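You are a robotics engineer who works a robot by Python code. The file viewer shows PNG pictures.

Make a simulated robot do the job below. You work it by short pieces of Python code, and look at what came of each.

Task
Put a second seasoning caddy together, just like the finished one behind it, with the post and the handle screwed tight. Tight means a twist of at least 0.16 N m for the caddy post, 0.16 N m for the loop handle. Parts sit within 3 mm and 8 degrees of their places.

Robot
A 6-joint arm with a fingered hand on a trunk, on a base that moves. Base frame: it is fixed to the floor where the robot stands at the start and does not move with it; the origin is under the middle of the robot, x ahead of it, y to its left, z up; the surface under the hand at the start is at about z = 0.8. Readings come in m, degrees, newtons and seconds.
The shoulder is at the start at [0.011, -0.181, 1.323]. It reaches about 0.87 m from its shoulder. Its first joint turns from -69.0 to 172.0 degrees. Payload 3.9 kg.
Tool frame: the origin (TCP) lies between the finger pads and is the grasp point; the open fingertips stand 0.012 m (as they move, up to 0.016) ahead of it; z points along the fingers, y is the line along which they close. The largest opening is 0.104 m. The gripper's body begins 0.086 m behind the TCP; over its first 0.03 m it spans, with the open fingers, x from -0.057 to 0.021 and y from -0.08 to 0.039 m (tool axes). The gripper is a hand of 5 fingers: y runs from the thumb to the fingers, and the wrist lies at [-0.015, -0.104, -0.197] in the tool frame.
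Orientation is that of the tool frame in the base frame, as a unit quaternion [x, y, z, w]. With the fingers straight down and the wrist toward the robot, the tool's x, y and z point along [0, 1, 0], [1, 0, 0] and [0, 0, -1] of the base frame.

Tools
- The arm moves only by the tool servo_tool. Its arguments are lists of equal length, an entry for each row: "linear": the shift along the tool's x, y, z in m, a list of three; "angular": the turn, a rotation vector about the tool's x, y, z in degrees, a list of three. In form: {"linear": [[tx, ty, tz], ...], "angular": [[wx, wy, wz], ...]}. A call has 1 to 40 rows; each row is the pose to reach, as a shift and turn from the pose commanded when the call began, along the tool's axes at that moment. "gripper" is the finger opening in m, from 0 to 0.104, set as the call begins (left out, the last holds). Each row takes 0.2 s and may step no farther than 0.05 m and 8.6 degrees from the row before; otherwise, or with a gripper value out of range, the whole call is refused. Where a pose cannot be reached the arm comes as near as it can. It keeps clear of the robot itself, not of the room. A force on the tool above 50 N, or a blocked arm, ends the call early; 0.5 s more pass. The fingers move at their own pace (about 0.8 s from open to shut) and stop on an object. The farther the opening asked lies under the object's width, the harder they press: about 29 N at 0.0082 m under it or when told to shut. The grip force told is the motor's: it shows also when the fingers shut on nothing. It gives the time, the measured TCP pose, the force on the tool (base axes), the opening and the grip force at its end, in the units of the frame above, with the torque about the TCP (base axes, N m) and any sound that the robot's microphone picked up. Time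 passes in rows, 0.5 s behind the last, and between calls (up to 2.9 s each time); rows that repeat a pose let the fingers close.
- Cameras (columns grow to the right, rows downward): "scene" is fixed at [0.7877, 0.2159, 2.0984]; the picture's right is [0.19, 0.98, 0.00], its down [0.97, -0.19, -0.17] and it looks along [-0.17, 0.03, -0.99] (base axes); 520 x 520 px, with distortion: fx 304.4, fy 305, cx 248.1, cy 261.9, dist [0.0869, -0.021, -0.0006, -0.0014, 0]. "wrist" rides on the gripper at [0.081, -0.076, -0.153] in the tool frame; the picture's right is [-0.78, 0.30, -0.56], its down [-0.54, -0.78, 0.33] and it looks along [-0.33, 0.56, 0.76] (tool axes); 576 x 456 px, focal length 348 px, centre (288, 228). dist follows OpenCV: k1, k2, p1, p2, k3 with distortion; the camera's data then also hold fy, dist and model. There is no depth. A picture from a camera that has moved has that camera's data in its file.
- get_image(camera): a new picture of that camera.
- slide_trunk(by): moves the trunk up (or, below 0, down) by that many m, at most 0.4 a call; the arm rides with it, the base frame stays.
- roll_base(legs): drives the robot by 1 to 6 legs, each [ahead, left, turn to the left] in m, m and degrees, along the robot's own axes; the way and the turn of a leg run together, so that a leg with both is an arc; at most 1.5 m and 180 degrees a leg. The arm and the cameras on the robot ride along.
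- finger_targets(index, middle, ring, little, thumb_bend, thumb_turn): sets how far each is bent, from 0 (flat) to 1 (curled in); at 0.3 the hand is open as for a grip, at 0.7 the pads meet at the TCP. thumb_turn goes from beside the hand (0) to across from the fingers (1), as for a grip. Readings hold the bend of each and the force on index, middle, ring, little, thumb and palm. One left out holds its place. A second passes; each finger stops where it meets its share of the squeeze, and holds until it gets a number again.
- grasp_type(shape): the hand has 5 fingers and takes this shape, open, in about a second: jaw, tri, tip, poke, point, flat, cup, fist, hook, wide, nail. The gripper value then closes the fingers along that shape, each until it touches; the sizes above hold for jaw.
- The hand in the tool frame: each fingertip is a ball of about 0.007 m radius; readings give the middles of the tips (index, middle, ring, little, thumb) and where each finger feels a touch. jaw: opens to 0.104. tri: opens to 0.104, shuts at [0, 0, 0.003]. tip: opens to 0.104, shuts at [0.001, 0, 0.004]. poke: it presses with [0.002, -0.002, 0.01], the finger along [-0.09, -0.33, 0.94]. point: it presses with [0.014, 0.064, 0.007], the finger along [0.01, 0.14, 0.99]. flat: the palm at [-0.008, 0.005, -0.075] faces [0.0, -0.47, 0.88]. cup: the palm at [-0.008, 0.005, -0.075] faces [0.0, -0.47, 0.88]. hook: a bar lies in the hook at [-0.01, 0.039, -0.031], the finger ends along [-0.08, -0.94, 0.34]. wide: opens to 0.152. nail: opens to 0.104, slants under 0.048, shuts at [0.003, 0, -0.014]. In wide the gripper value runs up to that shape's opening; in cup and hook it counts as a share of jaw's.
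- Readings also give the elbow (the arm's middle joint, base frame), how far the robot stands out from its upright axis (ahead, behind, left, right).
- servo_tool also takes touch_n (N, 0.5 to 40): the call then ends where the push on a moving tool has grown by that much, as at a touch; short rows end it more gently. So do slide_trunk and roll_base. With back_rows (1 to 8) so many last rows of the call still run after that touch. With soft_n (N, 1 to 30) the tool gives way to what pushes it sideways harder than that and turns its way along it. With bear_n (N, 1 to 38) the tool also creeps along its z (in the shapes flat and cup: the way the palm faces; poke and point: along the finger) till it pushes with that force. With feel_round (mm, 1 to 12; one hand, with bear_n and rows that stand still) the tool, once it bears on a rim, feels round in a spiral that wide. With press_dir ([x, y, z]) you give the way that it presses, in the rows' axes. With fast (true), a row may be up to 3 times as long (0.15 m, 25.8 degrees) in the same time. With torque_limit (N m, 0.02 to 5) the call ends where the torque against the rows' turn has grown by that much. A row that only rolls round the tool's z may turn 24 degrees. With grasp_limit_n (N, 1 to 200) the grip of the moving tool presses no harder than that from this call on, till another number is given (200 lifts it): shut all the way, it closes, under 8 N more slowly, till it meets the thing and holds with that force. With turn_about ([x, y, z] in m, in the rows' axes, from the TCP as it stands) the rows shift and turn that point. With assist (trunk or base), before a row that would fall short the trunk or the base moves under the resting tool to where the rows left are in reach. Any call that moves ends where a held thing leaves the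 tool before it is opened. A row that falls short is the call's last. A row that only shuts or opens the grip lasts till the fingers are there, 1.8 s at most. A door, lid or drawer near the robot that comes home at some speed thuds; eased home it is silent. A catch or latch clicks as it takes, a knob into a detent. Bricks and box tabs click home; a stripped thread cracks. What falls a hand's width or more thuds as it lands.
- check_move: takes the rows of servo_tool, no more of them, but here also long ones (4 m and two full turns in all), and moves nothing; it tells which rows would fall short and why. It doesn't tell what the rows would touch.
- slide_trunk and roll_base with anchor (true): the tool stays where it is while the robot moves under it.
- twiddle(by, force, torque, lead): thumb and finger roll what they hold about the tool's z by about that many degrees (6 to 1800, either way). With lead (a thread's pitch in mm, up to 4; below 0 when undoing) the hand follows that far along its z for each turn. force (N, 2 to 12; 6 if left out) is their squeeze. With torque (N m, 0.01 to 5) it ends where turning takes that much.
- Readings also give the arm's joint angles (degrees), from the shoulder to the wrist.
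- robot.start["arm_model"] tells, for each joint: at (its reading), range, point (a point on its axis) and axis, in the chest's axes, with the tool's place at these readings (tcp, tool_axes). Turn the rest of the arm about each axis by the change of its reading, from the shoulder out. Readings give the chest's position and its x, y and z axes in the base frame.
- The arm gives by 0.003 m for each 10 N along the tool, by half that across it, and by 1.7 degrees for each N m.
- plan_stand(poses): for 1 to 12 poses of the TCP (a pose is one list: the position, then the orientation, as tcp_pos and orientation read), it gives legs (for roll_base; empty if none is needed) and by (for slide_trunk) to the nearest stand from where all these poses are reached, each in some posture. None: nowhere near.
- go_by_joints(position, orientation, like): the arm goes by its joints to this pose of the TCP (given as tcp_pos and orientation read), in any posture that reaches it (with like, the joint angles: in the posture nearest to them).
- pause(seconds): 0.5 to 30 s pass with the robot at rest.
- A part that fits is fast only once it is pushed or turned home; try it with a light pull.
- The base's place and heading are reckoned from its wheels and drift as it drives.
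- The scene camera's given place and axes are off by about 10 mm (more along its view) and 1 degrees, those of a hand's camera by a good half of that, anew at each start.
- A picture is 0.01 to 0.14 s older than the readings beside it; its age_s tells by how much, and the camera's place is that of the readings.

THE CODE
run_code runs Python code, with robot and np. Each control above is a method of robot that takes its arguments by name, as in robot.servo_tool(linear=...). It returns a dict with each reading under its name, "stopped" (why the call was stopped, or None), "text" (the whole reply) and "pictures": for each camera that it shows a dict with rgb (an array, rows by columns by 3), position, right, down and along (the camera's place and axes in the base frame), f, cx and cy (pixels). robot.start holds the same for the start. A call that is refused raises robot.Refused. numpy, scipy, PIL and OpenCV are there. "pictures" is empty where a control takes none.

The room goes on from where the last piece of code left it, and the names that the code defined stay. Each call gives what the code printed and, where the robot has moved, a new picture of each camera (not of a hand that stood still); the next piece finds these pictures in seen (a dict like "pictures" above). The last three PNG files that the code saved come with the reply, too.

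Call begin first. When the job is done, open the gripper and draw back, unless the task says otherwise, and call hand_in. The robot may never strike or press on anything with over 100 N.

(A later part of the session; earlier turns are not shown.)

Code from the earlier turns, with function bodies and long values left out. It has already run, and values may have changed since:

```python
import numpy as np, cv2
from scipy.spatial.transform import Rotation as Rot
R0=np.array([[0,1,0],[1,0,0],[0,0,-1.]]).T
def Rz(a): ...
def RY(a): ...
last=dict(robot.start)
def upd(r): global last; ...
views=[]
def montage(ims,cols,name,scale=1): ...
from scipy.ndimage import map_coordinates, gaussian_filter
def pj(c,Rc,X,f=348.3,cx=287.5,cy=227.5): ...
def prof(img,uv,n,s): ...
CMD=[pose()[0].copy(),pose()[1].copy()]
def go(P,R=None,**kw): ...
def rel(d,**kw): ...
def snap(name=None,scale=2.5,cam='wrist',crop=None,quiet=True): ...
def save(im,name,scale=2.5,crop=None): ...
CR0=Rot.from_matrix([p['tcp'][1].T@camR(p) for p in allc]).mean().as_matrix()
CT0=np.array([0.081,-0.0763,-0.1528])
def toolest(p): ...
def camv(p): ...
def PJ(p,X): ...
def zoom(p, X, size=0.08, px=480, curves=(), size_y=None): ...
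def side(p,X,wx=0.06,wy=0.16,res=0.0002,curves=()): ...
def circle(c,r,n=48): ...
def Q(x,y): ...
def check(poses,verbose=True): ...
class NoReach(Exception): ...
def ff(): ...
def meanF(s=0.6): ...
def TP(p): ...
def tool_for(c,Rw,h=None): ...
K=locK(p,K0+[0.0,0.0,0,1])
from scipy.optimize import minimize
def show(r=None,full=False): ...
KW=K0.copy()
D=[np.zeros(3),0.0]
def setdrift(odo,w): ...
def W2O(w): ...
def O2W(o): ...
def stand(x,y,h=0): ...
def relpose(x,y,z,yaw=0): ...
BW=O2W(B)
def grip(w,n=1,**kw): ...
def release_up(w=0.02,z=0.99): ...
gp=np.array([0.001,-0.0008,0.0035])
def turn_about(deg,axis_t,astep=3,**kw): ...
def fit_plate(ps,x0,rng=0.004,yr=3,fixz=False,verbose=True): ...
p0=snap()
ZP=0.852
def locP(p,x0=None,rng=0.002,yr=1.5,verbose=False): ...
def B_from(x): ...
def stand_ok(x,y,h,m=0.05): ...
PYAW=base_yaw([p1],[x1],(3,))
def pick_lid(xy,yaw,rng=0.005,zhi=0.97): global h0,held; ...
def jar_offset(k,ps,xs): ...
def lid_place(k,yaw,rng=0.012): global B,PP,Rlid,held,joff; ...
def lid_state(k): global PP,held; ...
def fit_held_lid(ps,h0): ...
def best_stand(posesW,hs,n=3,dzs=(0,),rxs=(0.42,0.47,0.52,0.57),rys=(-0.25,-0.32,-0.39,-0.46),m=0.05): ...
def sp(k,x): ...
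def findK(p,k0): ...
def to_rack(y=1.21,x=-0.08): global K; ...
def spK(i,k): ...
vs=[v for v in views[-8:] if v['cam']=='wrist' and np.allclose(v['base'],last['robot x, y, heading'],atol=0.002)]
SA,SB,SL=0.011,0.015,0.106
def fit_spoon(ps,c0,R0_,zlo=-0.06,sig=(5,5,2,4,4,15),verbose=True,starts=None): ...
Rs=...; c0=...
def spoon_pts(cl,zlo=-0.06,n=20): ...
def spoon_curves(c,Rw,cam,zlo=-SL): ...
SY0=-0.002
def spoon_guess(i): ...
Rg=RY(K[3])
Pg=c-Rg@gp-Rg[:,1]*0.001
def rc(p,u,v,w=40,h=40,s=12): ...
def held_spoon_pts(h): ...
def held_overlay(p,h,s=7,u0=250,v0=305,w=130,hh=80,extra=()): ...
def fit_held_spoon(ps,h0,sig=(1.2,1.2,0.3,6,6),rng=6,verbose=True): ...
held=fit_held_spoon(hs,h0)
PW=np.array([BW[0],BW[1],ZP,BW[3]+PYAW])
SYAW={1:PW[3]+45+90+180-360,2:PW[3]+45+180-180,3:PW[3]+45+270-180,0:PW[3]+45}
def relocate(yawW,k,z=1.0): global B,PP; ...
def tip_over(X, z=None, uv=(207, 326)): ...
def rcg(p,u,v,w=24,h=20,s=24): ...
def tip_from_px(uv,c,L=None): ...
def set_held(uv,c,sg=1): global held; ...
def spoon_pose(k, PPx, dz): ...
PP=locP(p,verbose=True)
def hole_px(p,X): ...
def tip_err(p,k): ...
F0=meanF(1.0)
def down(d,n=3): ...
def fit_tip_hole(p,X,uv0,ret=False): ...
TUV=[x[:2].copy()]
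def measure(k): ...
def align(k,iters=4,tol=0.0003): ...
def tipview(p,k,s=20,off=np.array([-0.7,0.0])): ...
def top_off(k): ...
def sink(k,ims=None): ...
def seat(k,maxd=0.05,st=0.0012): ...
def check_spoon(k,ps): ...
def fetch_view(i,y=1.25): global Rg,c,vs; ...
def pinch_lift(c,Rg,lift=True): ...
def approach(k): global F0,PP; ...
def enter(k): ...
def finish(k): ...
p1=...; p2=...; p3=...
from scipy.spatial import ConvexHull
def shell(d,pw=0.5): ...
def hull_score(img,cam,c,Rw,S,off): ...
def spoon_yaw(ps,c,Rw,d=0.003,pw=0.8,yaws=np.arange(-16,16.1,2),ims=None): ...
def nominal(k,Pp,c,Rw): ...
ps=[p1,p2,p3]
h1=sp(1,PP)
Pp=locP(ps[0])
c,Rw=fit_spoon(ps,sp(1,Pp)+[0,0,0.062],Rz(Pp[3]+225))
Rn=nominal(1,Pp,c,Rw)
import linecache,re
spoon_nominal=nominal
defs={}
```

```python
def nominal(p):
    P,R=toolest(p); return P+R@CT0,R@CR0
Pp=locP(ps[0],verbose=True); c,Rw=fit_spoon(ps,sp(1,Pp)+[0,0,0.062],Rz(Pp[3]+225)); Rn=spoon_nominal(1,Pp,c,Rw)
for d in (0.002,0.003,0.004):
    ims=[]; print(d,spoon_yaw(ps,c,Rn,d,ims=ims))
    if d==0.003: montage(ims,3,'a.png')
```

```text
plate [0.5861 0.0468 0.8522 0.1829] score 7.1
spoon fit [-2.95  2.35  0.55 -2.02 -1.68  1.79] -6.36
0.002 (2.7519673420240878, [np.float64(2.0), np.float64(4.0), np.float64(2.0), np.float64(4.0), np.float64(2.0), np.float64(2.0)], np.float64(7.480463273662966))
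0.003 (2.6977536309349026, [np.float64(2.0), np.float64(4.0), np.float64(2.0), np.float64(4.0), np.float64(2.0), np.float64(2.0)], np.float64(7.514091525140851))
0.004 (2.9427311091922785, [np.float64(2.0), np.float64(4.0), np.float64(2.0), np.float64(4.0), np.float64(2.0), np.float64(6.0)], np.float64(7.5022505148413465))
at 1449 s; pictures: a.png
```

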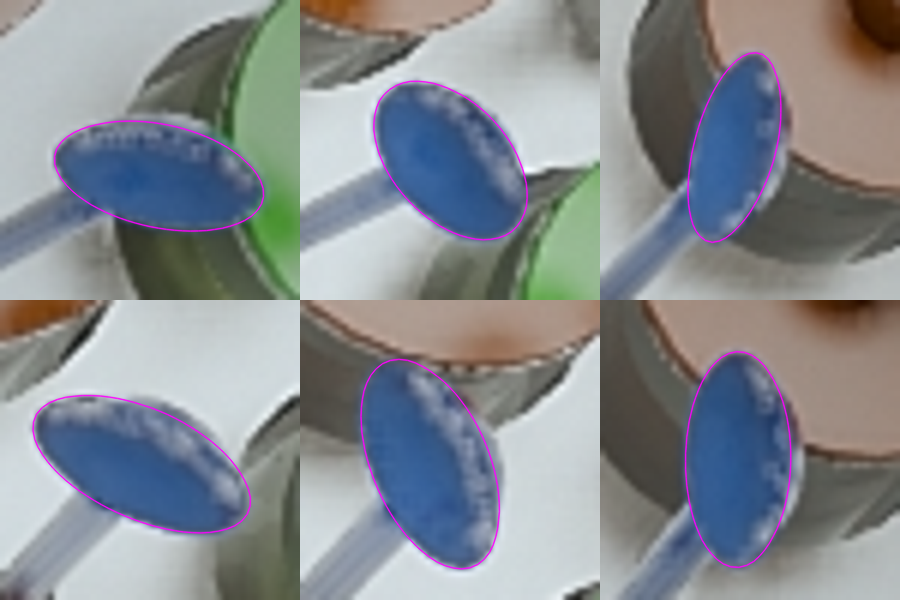

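```python
def settle(P,R=None,tol=0.0006,n=3):
    # close the loop on the measured pose
    for it in range(n):
        upd(robot.pause(seconds=0.5)); Pm=TP(snap())[0]; e=np.array(P)-Pm
        if np.linalg.norm(e)<tol: break
        go(CMD[0]+e,R,hold=2,alpha=0,chk=False)
    CMD[0]=np.array(P,float); return e
fetch_view(2,1.27)
```

```text
base [-0.2245, 1.2197, 11.1] asked [-0.228  1.226  9.507] None []
rack (np.int64(121), array([0.3398, 0.936 , 0.815 , 9.1438]))
[0.3398 0.936  0.815  9.1438]
spoon fit [-0.12  0.41 -0.64 -0.27  0.7  -0.5 ] -5.3
[0.3951 0.9729 0.9094] [ 0.0004  0.0002 -0.0006]
at 1463 s; pictures: scene, wrist, b.png
```

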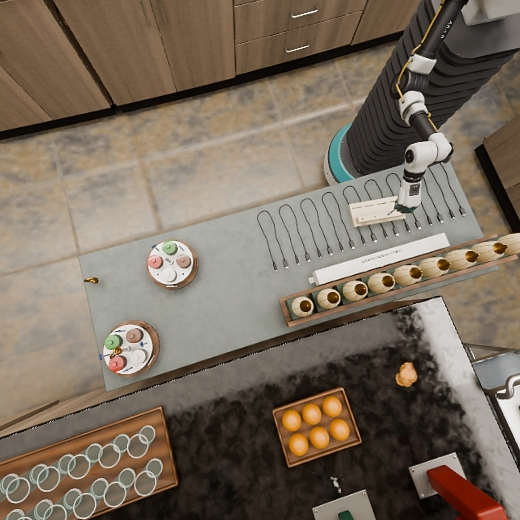

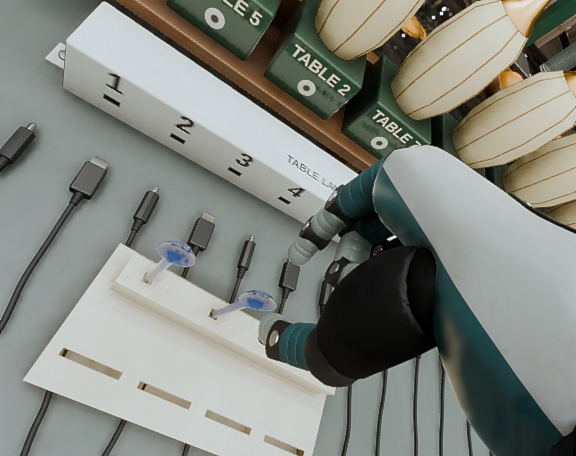

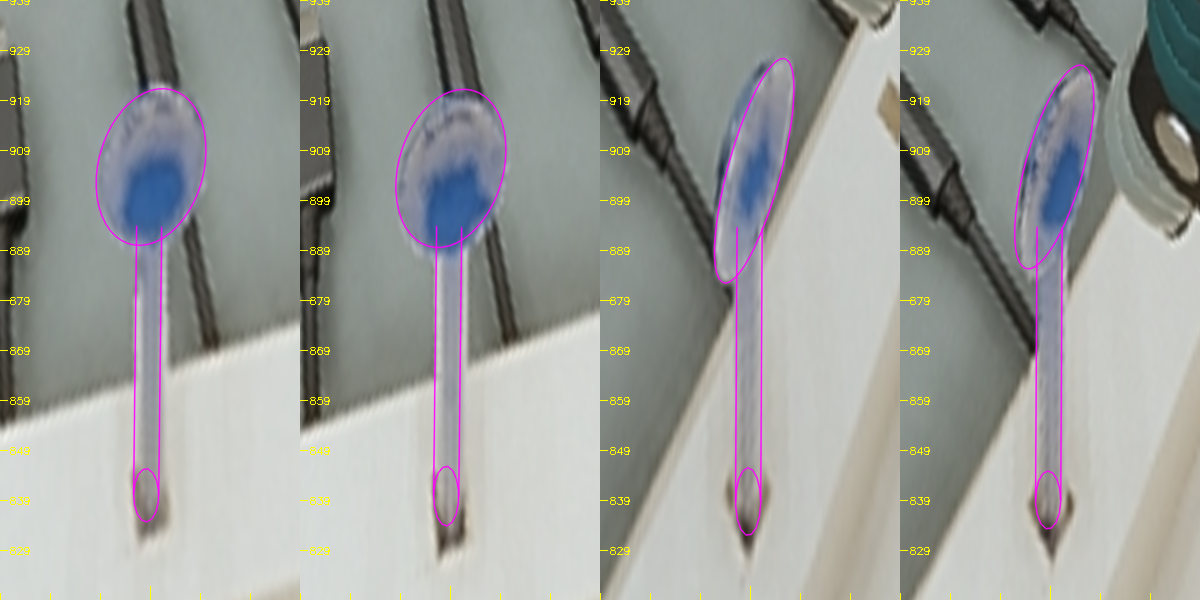

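```python
def pinch_lift(c,Rg,lift=True,z=0.912):
    Pg=c-Rg@gp-Rg[:,1]*0.0003; Pg[2]=z
    go(Pg,Rg,hold=2,touch_n=3); 
    if last['stopped']: raise Exception('touch')
    print('settle',settle(Pg)); show()
    grip(0.012,n=3); grip(0.0,n=7,grasp_limit_n=8); ff(); print(meanF()); qs=[snap()]
    if last['grip_force']<5: raise Exception('no grip')
    if lift:
        rel([0,0,0.02],step=0.005,touch_n=3); rel([0,0,0.025],step=0.006,touch_n=3); print(meanF()); qs.append(snap())
        rel([0,0,0.04],step=0.015); rel([-0.0,-0.13,0.02],hold=2); ff(); qs.append(snap())
    return qs
qs=pinch_lift(c,Rg)
montage([rc(q,250,305,130,80,6) for q in qs],2,'a.png')
```

```text
settle [-0.0005 -0.0001 -0.0003]
t 1466.7 P [0.3964 0.9726 0.9125] rpy [0.1 0.1 8.8] F [0.1, -0.9, -0.1] M [0.0, -0.02, 0.02] w 0.0328 g 0.0 q [24, 18, 0, 79, 18, -66, -2]
w 0.0 g 7.5 ff [7.5, 0.0, 0.1, 0.0, 7.4, 0.0] tips [[0.0026, 0.0062, 0.0053], [-0.0092, -0.0029, -0.0578], [0.0002, -0.0092, 0.0039]]
[0.38 0.1  0.04]
[-0.4   0.36 -0.04]
w 0.0 g 8.4 ff [7.3, 0.0, 0.0, 0.0, 7.2, 0.1] tips [[0.0026, 0.0062, 0.0053], [-0.0081, -0.0024, -0.0589], [0.0011, -0.0088, 0.003]]
at 1477 s; pictures: scene, wrist, a.png
```

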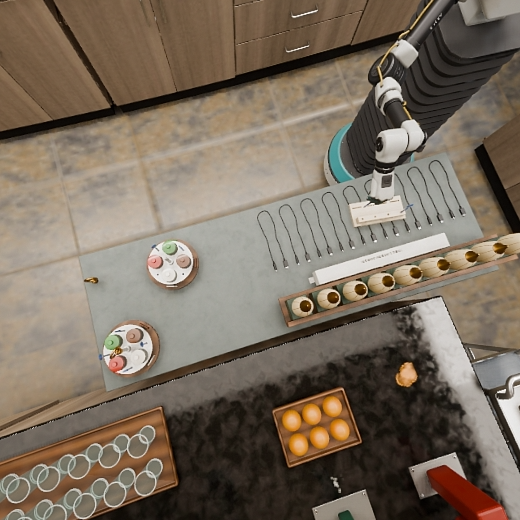

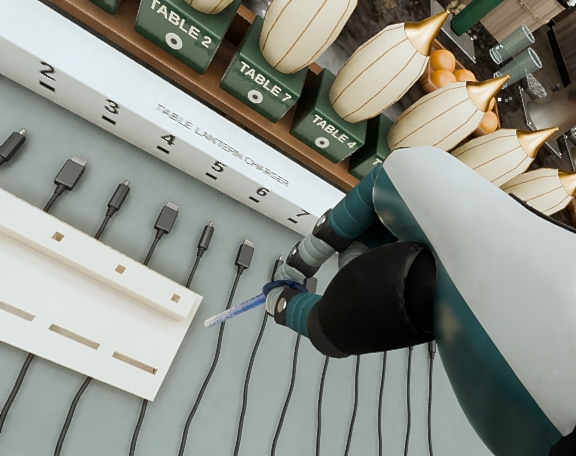

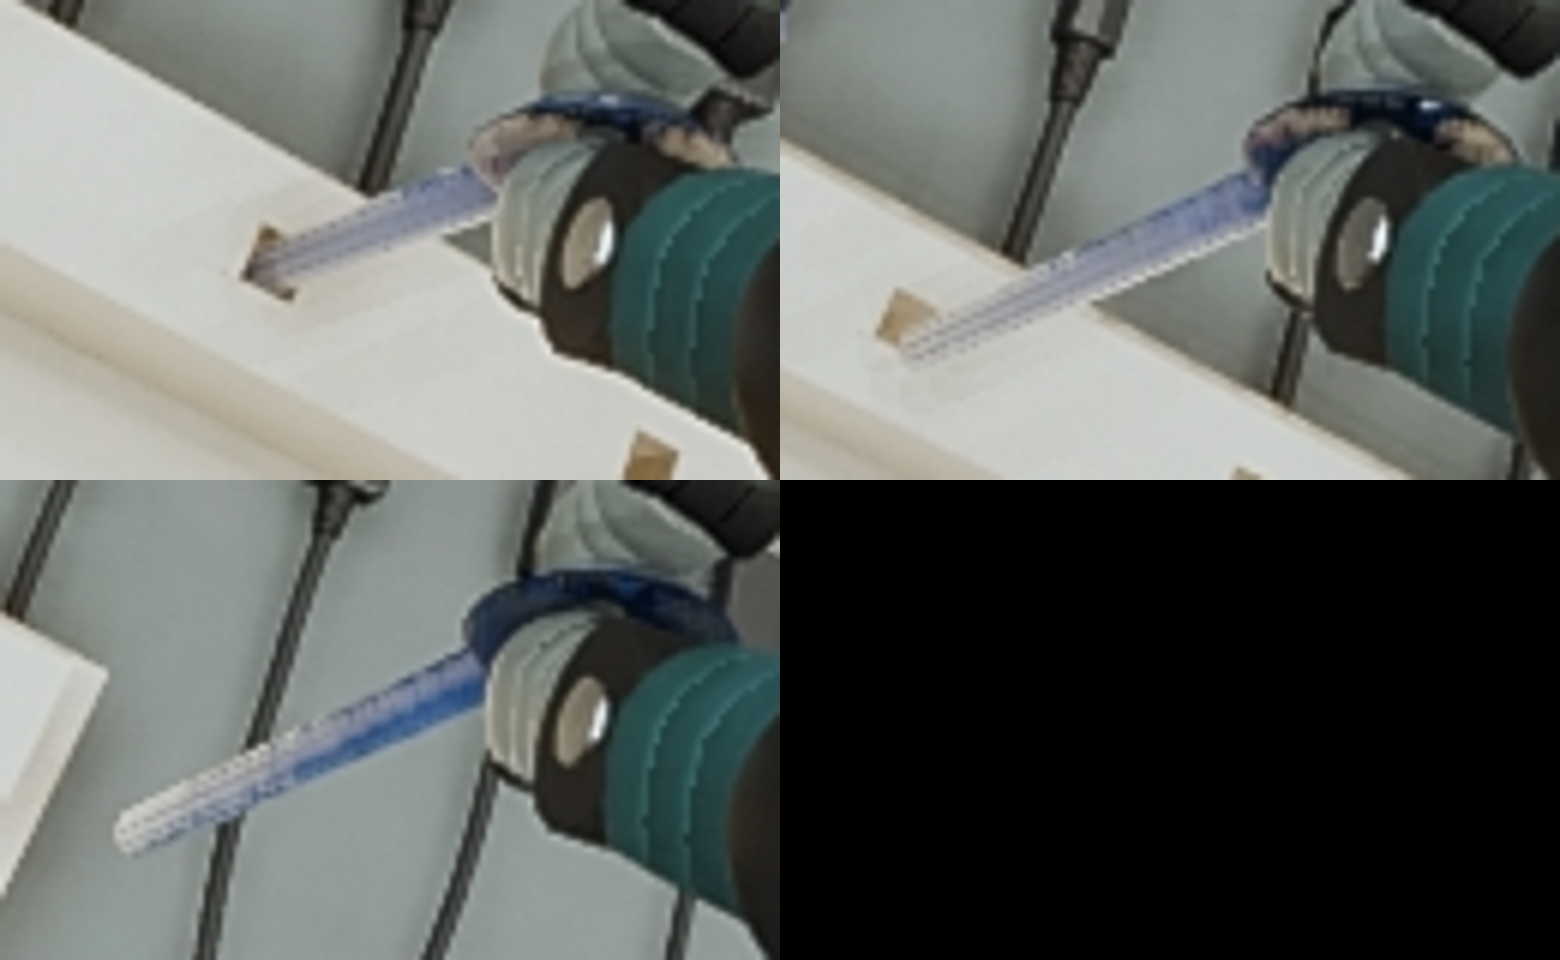

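```python
go(*relpose(0.50,-0.36,1.08,0),hold=2); show()
print(stand_ok(0.05,-0.42,75,0.05))
stand(0.04,-0.42,75); ff()
h=sp(3,PW); go(W2O([h[0],h[1],1.08]),RY(SYAW[3]+D[1]),hold=2); p=snap()
b=W2O(BW); PP=fit_plate([p],[b[0],b[1],ZP,b[3]+PYAW],rng=0.03,yr=3)
save(zoom(p,PP[:3],size=0.22,px=700,curves=[circle(sp(k,PP),0.0035) for k in range(4)]),'b.png',1)
montage([rc(p,250,305,130,80,8),rcg(p,208,324,26,16,40)],1,'a.png')
```

```text
t 1478.6 P [0.3363 0.9621 1.0805] rpy [ 0.1 -0.2 11.1] F [-0.1, 0.8, -0.3] M [0.03, -0.01, 0.02] w 0.0 g 7.7 q [22, 32, 0, 111, 31, -92, 11]
True
base [0.2146, -0.429, 87.1] asked [ 0.204 -0.422 85.494] None []
w 0.0 g 7.5 ff [7.1, 0.0, 0.0, 0.0, 7.1, 0.0] tips [[0.0026, 0.0062, 0.0053], [-0.0081, -0.0024, -0.0589], [0.0011, -0.0088, 0.003]]
plate [0.5876 0.0619 0.8517 1.6523] score 8.0
at 1496 s; pictures: scene, wrist, b.png, a.png
```

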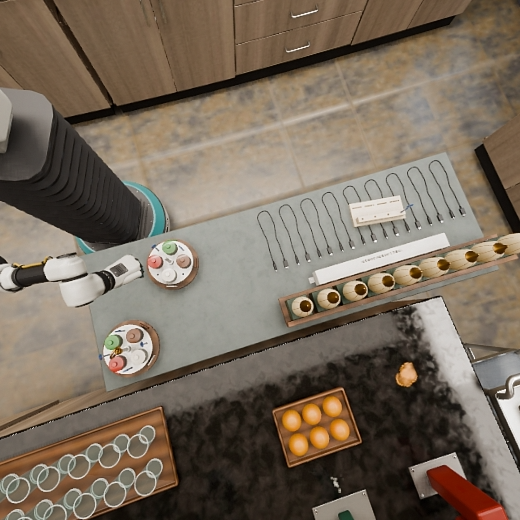

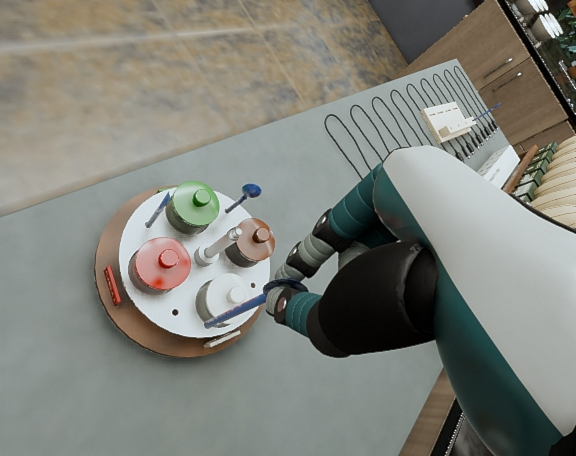

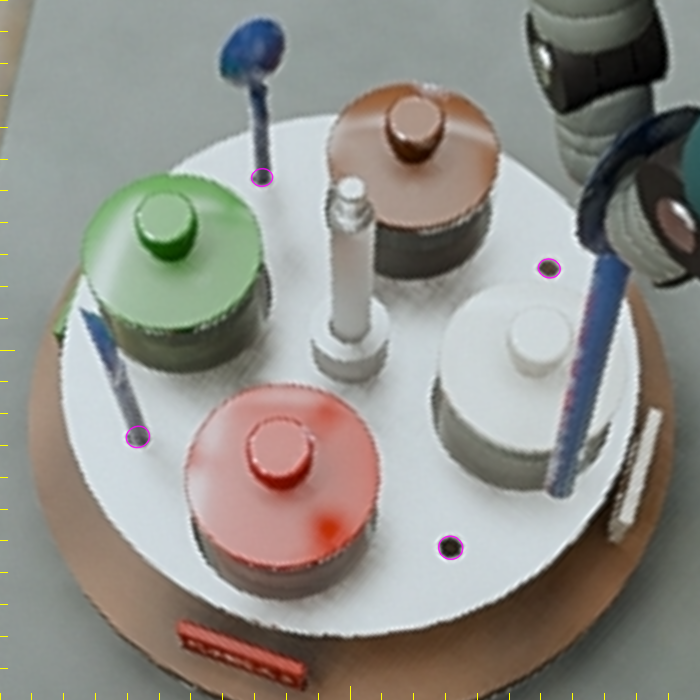

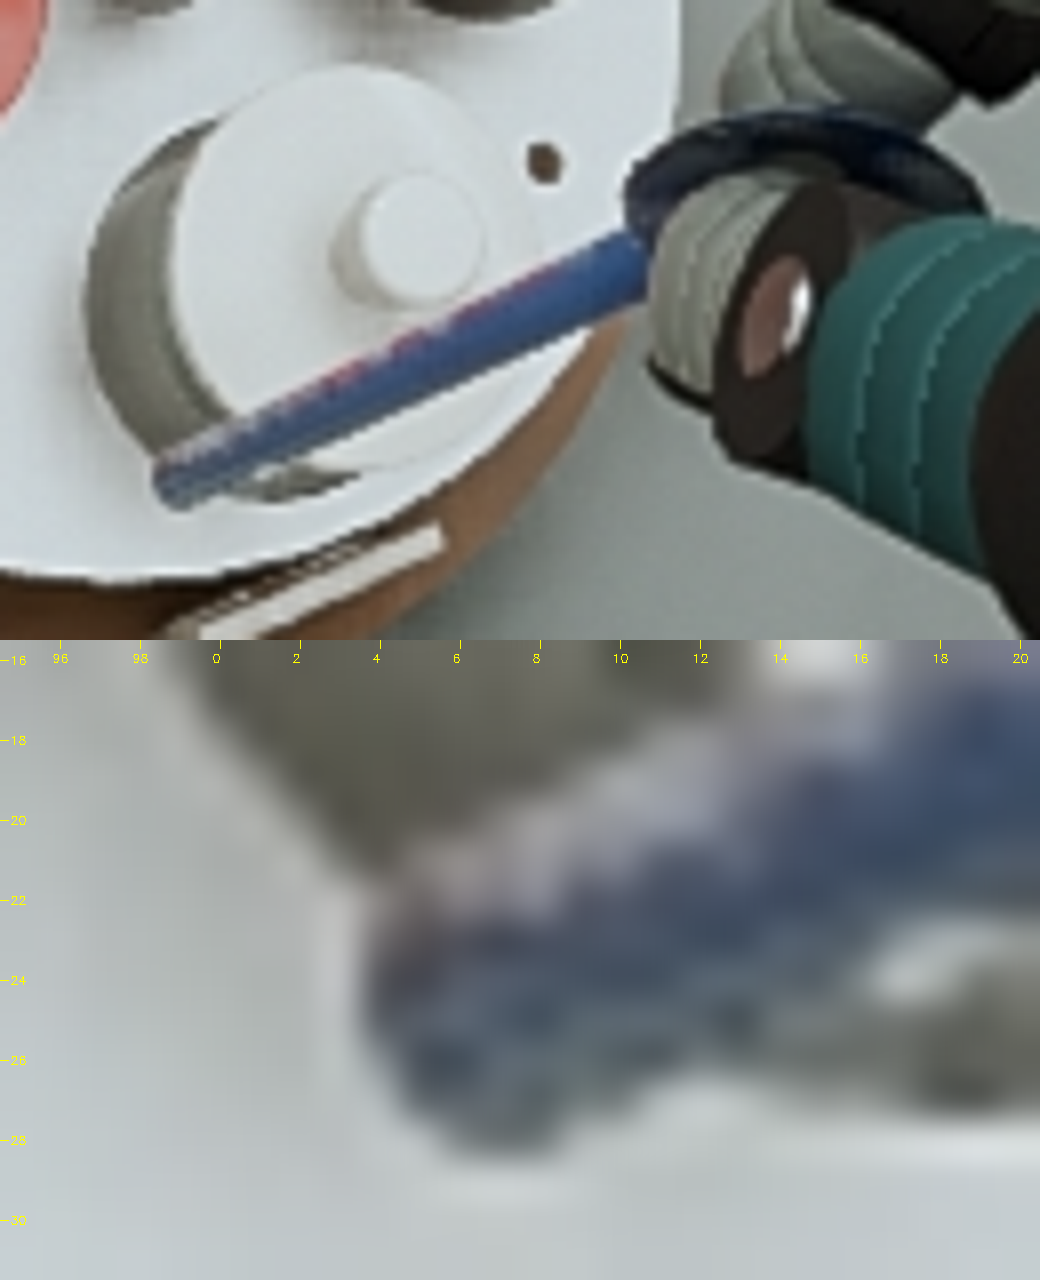

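```python
B=B_from(PP); setdrift(B,BW)
set_held((207.2,324.4),[0.0012,-0.0007,0.003]); TUV[0]=np.array([207.2,324.4]); ov=held_overlay(p,held)
def approach(k,ztop=1.06):
    global PP,F0
    c_,Rw=spoon_pose(k,PP,0.07); Pt,Rt=tool_for(c_,Rw); print(Pt,Rot.from_matrix(Rt@R0.T).as_euler('xyz',degrees=True))
    go([Pt[0],Pt[1],ztop],Rt,hold=2)
    c_,Rw=spoon_pose(k,PP,0.012); Pt,Rt=tool_for(c_,Rw); go(Pt,Rt,hold=3,touch_n=2)
    if last['stopped']: raise Exception('touch')
    for it in range(3):
        p=snap(); e,H,Pp,a,ax=tip_err(p,k); print((e*1e3).round(2),round(a,1),ax); PP=Pp
        if np.linalg.norm(e[:2])<0.0005: break
        go(CMD[0]+0.8*e*[1,1,0],hold=3,alpha=0,chk=False)
    F0=meanF(1.0); down(-e[2]-0.0055); return snap()
q=approach(3)
montage([ov,held_overlay(q,held,extra=[circle(sp(3,PP),0.003)])],1,'b.png')
e,p=measure(3)
if np.linalg.norm(e[:2])<0.004: ok=enter(3); print(ok)
```

```text
tip in tool [ 0.0006 -0.0084  0.1077]
[0.6397 0.0144 1.0297] [  0.3195  -4.199  136.6523]
[ 1.87 -0.95 -9.21] 51.7 [ 0.003  -0.0024  1.    ]
[-0.29 -0.36 -9.66] 45.2 [ 0.0034 -0.0035  1.    ]
  uv [206.48 325.48] hole [204.4  326.12] cost 1.9 err [-0.3   0.67 -5.27] top off [ 0.1 -0.1] z 0.9656
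  uv [206.47 325.49] hole [204.4  326.13] cost 1.9 err [-0.3   0.64 -5.19] top off [ 0.1 -0.1] z 0.9656
  uv [206.49 325.47] hole [203.45 326.28] cost 2.1 err [-0.42 -0.08 -5.31] top off [0.1 0.7] z 0.9656
  uv [206.51 325.45] hole [203.58 326.28] cost 1.9 err [-0.38 -0.02 -5.29] top off [0.1 0.6] z 0.9655
  uv [206.48 325.48] hole [204.06 325.91] cost 1.9 err [-0.54  0.58 -5.53] top off [ 0.3 -0. ] z 0.9659
[-0.19 -0.07 -0.28]
  uv [206.56 325.5 ] hole [205.67 326.11] cost 2.3 err [ 0.1   0.24 -2.31] top off [-0.4  0.3] z 0.9626
0 [-0.05 -0.03 -0.1 ] [0.6394 0.0126 0.962 ]
1 [ 0.13  0.34 -0.39] [0.6398 0.0141 0.9598]
2 [-0.28 -0.01  0.22] [0.6394 0.0146 0.9592]
3 [ 0.2  -0.08 -0.35] [0.6392 0.0144 0.9581]
4 [ 0.08 -0.05 -0.31] [0.6405 0.0133 0.9567]
5 [-0.17  0.17 -0.73] [0.6402 0.0149 0.9564]
True
at 1513 s; pictures: scene, wrist, b.png, a.png
```

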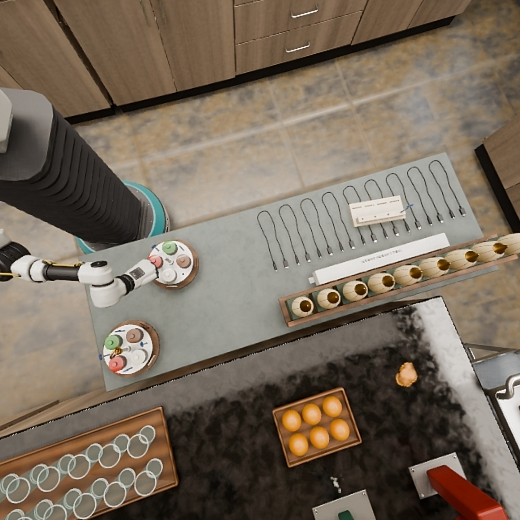

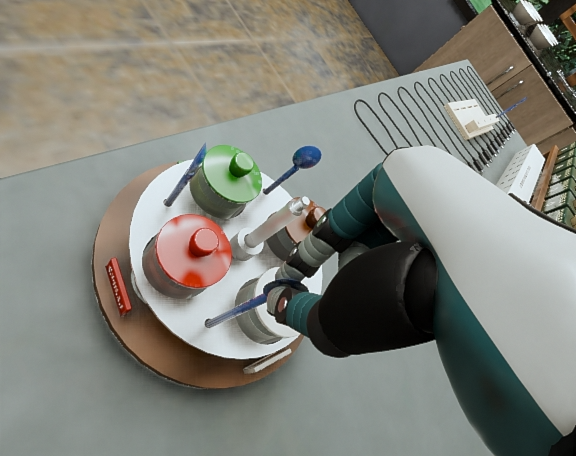

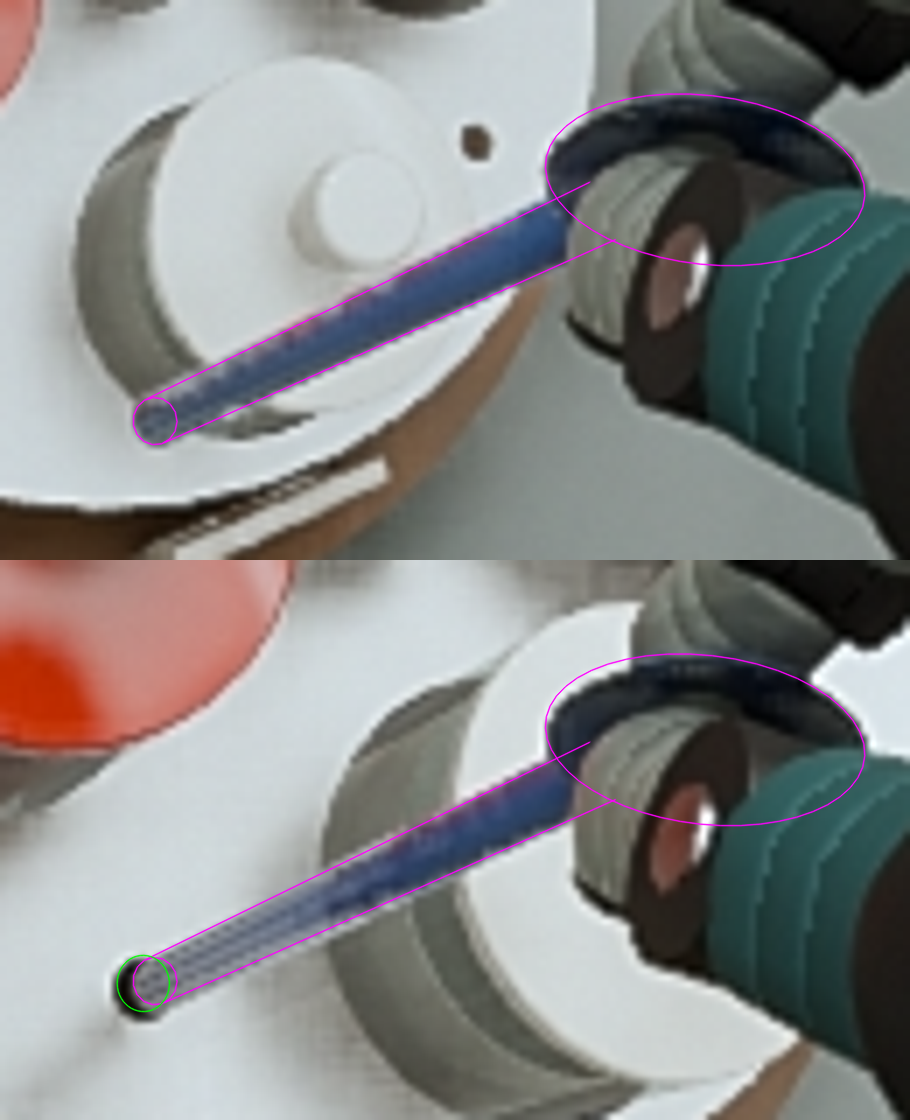

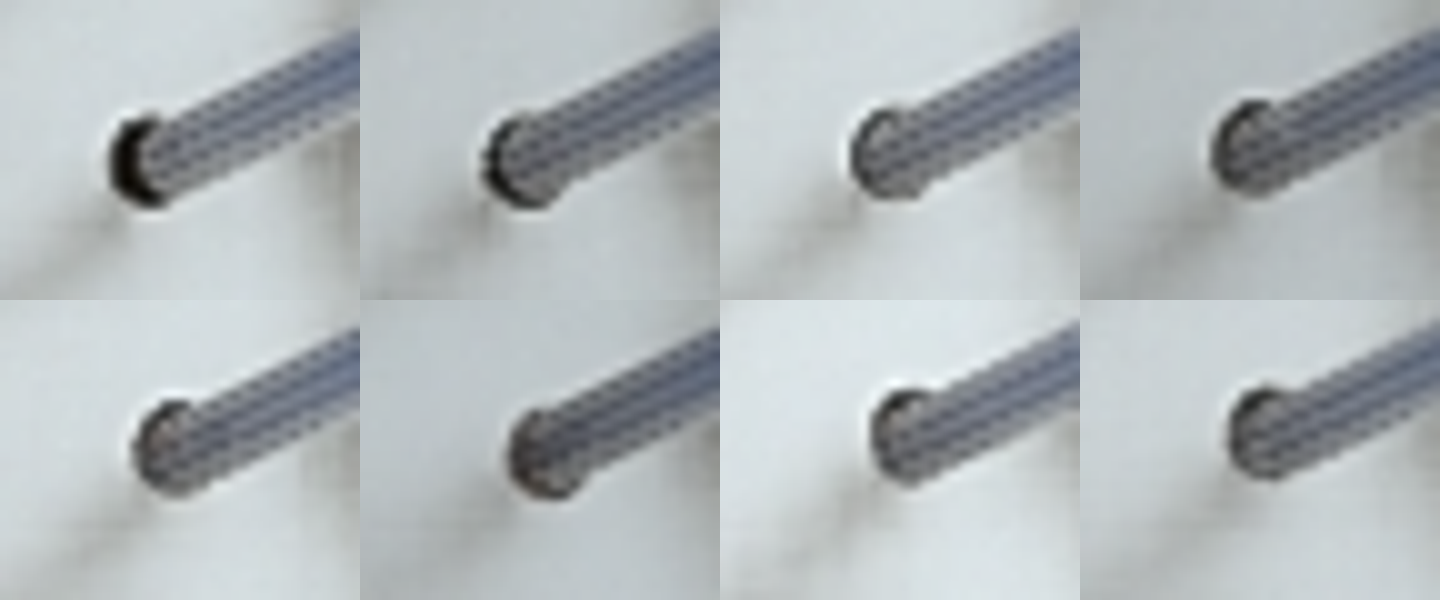

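```python
def inspect_spoon(k,looks):
    upd(robot.pause(seconds=1)); ps=[snap()]; h1=sp(k,PP)
    for yaw,dx,dy in looks:
        Rt=RY(D[1]+yaw)
        try: go(h1*[1,1,0]+Rz(D[1]+yaw)@[dx,dy,0]+[0,0,0.985],Rt,hold=3); ps.append(snap())
        except NoReach: pass
    Pp=locP(ps[0]); c0=sp(k,Pp)+[0,0,0.062]; c,Rw=fit_spoon(ps,c0,Rz(Pp[3]+135+90*k)); Rn=spoon_nominal(k,Pp,c,Rw); ims=[]
    print('off',((c-c0)*1e3).round(1),'tilt',np.degrees(np.arccos(Rw[2,2])).round(1),'yaw',spoon_yaw(ps,c,Rn,0.003,ims=ims)); montage(ims,len(ims),'a.png'); return ps
if finish(3):
    y=SYAW[3]; ps=inspect_spoon(3,[(y,0,-0.04),(y+20,0,-0.03),(y-20,0,-0.03)])
```

```text
off [  0.7   0.2 100.7] ->depth 0.01 [ 0.03  0.25 -0.5 ]
off [-1.   0.2 95.3] ->depth 0.018 [ 0.16 -0.09 -0.21]
off [ 0.8 -0.1 87. ] ->depth 0.026 [-0.51  0.17 -0.26]
off [ 0.  -0.5 78.3] ->depth 0.03 [ 0.14  0.24 -0.5 ]
off [ 0.1 -0.2] depth before 30.4 [ 0.03  0.25 -0.34]
off [ 0.  -0.6] depth before 31.3 [ 0.18  0.09 -0.64]
off [0.2 0.1] depth before 32.1 [-0.25  0.13 -0.22]
off [0.3 0.1] depth before 33.3 [-0.25  0.18 -0.07]
off [0.5 0.7] depth before 34.1 [ 0.09  0.16 -0.1 ]
off [0.8 0.3] depth before 35.7 [-0.08  0.24  0.03]
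off [ 0.8 -0.2] depth before 37.0 [-0.39 -0.42 -0.12]
off [ 0. -0.] depth before 38.6 [0.02 0.21 0.19]
off [ 0.  -0.1] depth before 38.3 [ 0.02  0.01 -0.45]
off [0.2 0. ] depth before 39.9 [ 0.16 -0.28 -0.08]
off [0.6 0.1] depth before 41.3 [-0.03  0.02  0.85]
0.04162242634413339 True
w 0.0 g 7.8 ff [7.7, 0.1, 0.0, 0.0, 7.6, 0.0] tips [[0.0026, 0.0062, 0.0053], [-0.0081, -0.0024, -0.0589], [0.0014, -0.0077, 0.0035]]
after opening [0.64 0.49 0.07] [0.1, 0.0, 0.1, 0.1, 0.0, 0.0]
spoon fit [-0.22 -0.88  0.97  0.74  0.05  3.12] -7.99
off [ 0.5 -0.8  1. ] tilt 0.7 yaw (2.6500596659173445, [np.float64(2.0), np.float64(2.0), np.float64(2.0), np.float64(6.0)], np.float64(8.67200339653768))
at 1540 s; pictures: scene, wrist, a.png
```

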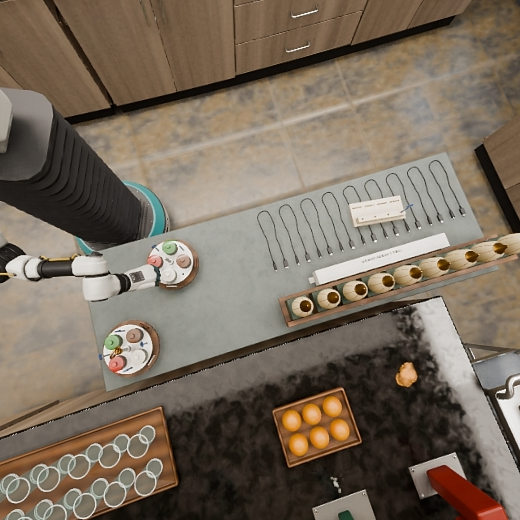

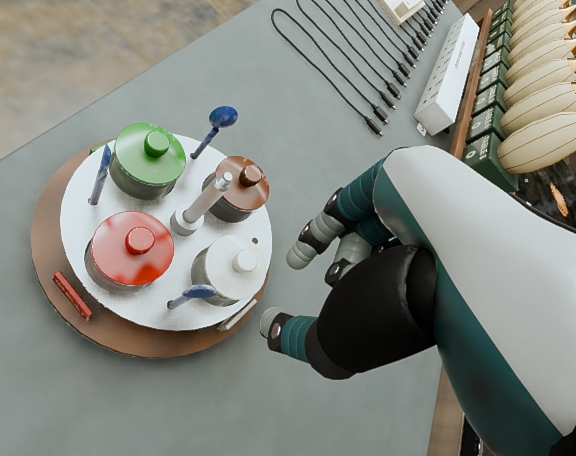

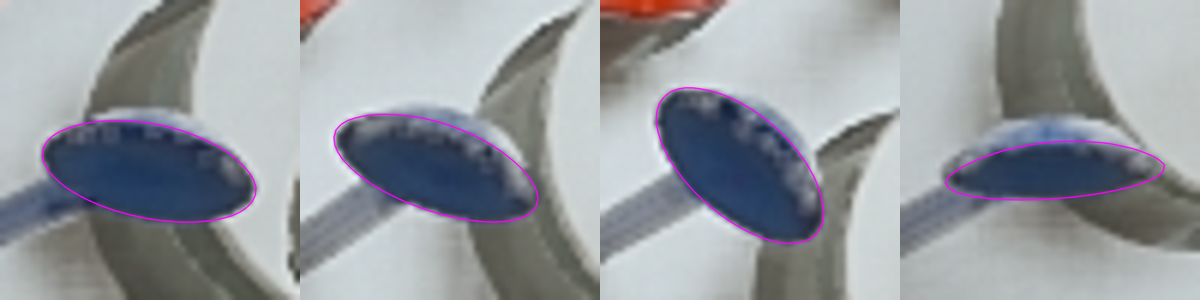

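```python
s3=spK(3,KW); print(s3)
def ps_(yaws,zs=(0.912,0.96)): return [(np.array([s3[0],s3[1],z]),RY(y)) for y in yaws for z in zs]
for ys in ((-90,0,90),(-80,0,100),(-100,0,80),(-70,0,110)):
    print(ys,best_stand(ps_(ys),(-15,0,15),n=3,rxs=(0.47,0.52,0.57,0.62),rys=(-0.18,-0.25,-0.32,-0.39,-0.46)))
```

```text
[0.4828 0.9721 0.8403]
(-90, 0, 90) [(11.6, -0.12, 1.214, 15, 0.52, -0.39, 0), (9.8, -0.09, 1.295, 15, 0.47, -0.46, 0), (6.2, -0.102, 1.147, 15, 0.52, -0.32, 0)]
(-80, 0, 100) [(6.1, -0.102, 1.147, 15, 0.52, -0.32, 0), (-0.5, -0.132, 1.066, 15, 0.57, -0.25, 0), (-0.6, -0.087, 1.222, 0, 0.57, -0.25, 0)]
(-100, 0, 80) [(8.3, -0.12, 1.214, 15, 0.52, -0.39, 0), (6.3, -0.09, 1.295, 15, 0.47, -0.46, 0), (4.6, -0.102, 1.147, 15, 0.52, -0.32, 0)]
(-70, 0, 110) [(4.5, -0.102, 1.147, 15, 0.52, -0.32, 0), (-0.4, -0.087, 1.222, 0, 0.57, -0.25, 0), (-0.6, -0.132, 1.066, 15, 0.57, -0.25, 0)]
at 1540 s; pictures: none, as the robot has not moved
```

```python
go([CMD[0][0],CMD[0][1],1.05]); go(*relpose(0.50,-0.36,1.05,0),hold=1); grip(0.032,n=2)
stand(-0.10,1.24,0)
stand(-0.11,1.24,15)
go(W2O([0.41,0.87,1.02]),RY(D[1]),hold=3); p0=snap(); K=findK(p0,W2O(KW)); setdrift(K,KW); print(K,O2W(np.r_[last['robot x, y, heading'][:2],0,last['robot x, y, heading'][2]]))
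c0,Rs=spoon_guess(3); Rg=RY(K[3]); Pg=c0-Rg@gp
go([Pg[0]-0.03,Pg[1]-0.06,0.975],Rg,hold=3); p1=snap()
go([Pg[0],Pg[1],0.985],Rg,hold=3); p2=snap()
go([Pg[0],Pg[1],0.95],hold=3,touch_n=3); p3=snap()
vs=[p0,p1,p2,p3]; c,Rw=fit_spoon(vs,c0,Rs); print(c,c-c0)
montage([side(v,c-[0,0,0.03],wx=0.06,wy=0.12,res=0.0002,curves=spoon_curves(c,Rw,camv(v)[0],-0.068)) for v in vs],4,'b.png')
for y in (80,90,100,-80,-90,-100):
    print(y,check([([Pg[0],Pg[1],0.95],RY(K[3]+y/2)),([Pg[0],Pg[1],0.95],RY(K[3]+y)),([Pg[0],Pg[1],0.912],RY(K[3]+y))]))
```

```text
base [-0.2507, 1.202, 10.9] asked [-0.265  1.185 11.202] None []
base [-0.2689, 1.1799, 26.5] asked [-0.275  1.183 26.202] None []
CHECK would fall short: row 4 (row 4: the arm can't take that pose from this posture; short by 0.036 m and 3.0 degrees; the last pose is in reach with the trunk moved by -0.4 m; with assist the robot looks for a place from which the rows are in reach)
Traceback (most recent call last):
  File "code175", line 4, in <module>
    go(W2O([0.41,0.87,1.02]),RY(D[1]),hold=3); p0=snap(); K=findK(p0,W2O(KW)); setdrift(K,KW); print(K,O2W(np.r_[last['robot x, y, heading'][:2],0,last['robot x, y, heading'][2]]))
    ~~^^^^^^^^^^^^^^^^^^^^^^^^^^^^^^^^^^^^^^^
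  File "code14", line 24, in go
    def go(P,R=None,**kw): return path([(P,R)],**kw)
                                  ~~~~^^^^^^^^^^^^^^
  File "code47", line 10, in path
    if chk and not check(poses): raise NoReach()
                                 ^^^^^^^^^^^^^^^
NoReach
at 1559 s; pictures: scene, wrist
```

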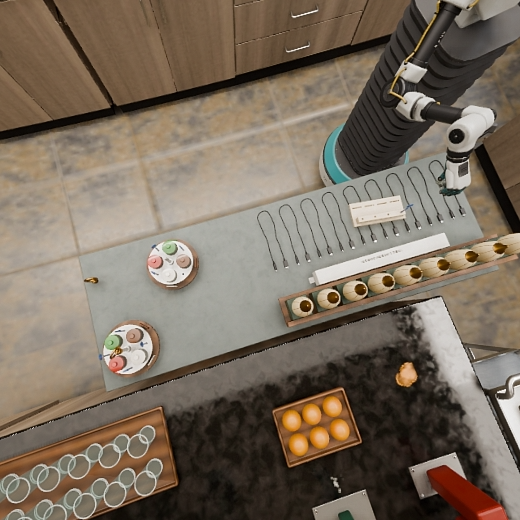

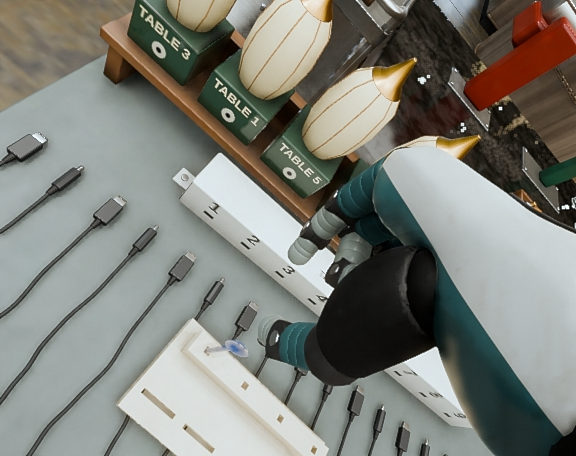

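```python
go(W2O([0.47,0.89,1.0]),RY(D[1]+5),hold=3); p0=snap(); K=findK(p0,W2O(KW)); setdrift(K,KW); print(K,O2W(np.r_[last['robot x, y, heading'][:2],0,last['robot x, y, heading'][2]]))
c0,Rs=spoon_guess(3); Rg=RY(K[3]); Pg=c0-Rg@gp
go([Pg[0]-0.02,Pg[1]-0.05,0.975],Rg,hold=3); p1=snap()
go([Pg[0],Pg[1],0.985],Rg,hold=3); p2=snap()
go([Pg[0],Pg[1],0.95],hold=3,touch_n=3); p3=snap()
vs=[p0,p1,p2,p3]; c,Rw=fit_spoon(vs,c0,Rs); print(c,c-c0)
montage([side(v,c-[0,0,0.03],wx=0.06,wy=0.12,res=0.0002,curves=spoon_curves(c,Rw,camv(v)[0],-0.068)) for v in vs],4,'b.png')
for y in (80,90,100,-80,-90,-100):
    print(y,check([([Pg[0],Pg[1],0.95],RY(K[3]+y/2)),([Pg[0],Pg[1],0.95],RY(K[3]+y)),([Pg[0],Pg[1],0.912],RY(K[3]+y))]))
```

```text
rack (np.int64(95), array([ 0.3097,  0.9454,  0.8153, 10.9937]))
[ 0.3097  0.9454  0.8153 10.9937] [-0.0942  1.2438  0.     14.1563]
spoon fit [-0.23 -0.28  0.05  1.05 -0.   -0.59] -5.21
[0.3525 1.038  0.9104] [-0.0003  0.0002  0.    ]
80 True
90 True
100 True
-80 True
-90 True
-100 True
at 1566 s; pictures: scene, wrist, b.png
```

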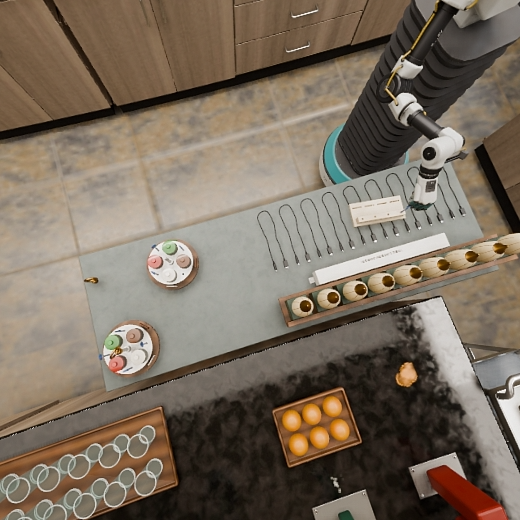

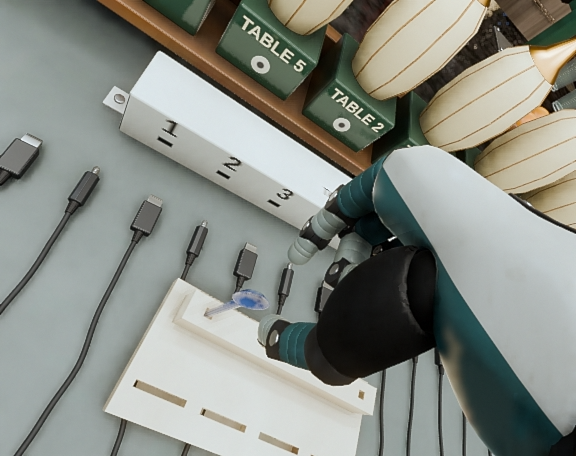

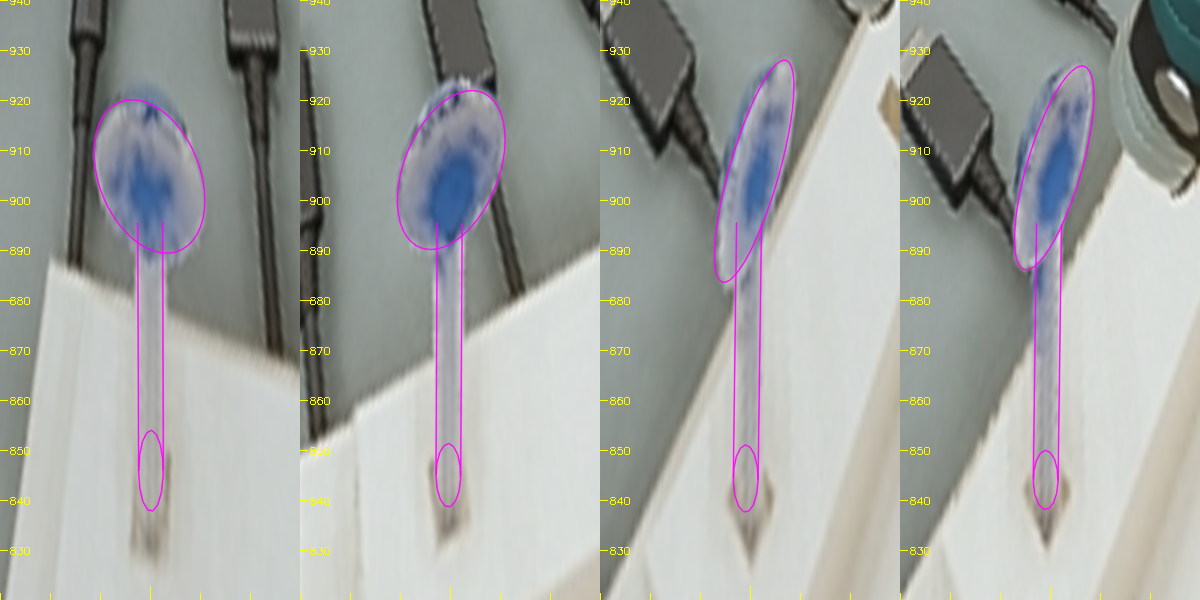

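```python
qs=pinch_lift(c,Rg,lift=False)
axt=np.array([0.0012,-0.0008,0.0])
rel([0,0,0.003],hold=1,alpha=0)
for j in range(3):
    turn_about(-30,axt,astep=5,hold=3); print(last.get('mean force'),last['grip_force'],TP(snap())[0]+CMD[1]@axt-c); qs.append(views[-1])
    if np.linalg.norm(last['mean force'])>2: break
montage([rc(q,250,305,130,80,6) for q in qs],2,'a.png'); show()
```

```text
settle [ 0.0001 -0.0003 -0.0012]
t 1571.6 P [0.3535 1.0373 0.9112] rpy [ 0.  0. 11.] F [0.6, 0.5, -0.1] M [0.03, -0.01, 0.01] w 0.032 g 0.1 q [10, 25, 0, 93, 14, -67, 18]
w 0.0056 g 7.7 ff [5.8, 0.0, 0.0, 0.1, 5.7, 0.1] tips [[0.0028, 0.007, 0.0043], [-0.0074, -0.0027, -0.0586], [0.0005, -0.0079, 0.0024]]
[0.23 0.15 0.15]
[0.19, -0.36, -0.1] 8.3 [0.0005 0.001  0.0034]
[-0.26, 0.11, 0.09] 7.6 [ 0.0008 -0.0002  0.0039]
[0.43, -0.08, -0.4] 7.8 [-0.      0.0001  0.0033]
t 1582.0 P [0.3535 1.0398 0.9137] rpy [  0.2   0.1 101.3] F [0.2, 0.0, 0.0] M [0.02, 0.0, 0.0] w 0.0056 g 7.8 q [39, 31, 0, 54, 61, -97, -88]
at 1582 s; pictures: scene, wrist, a.png
```

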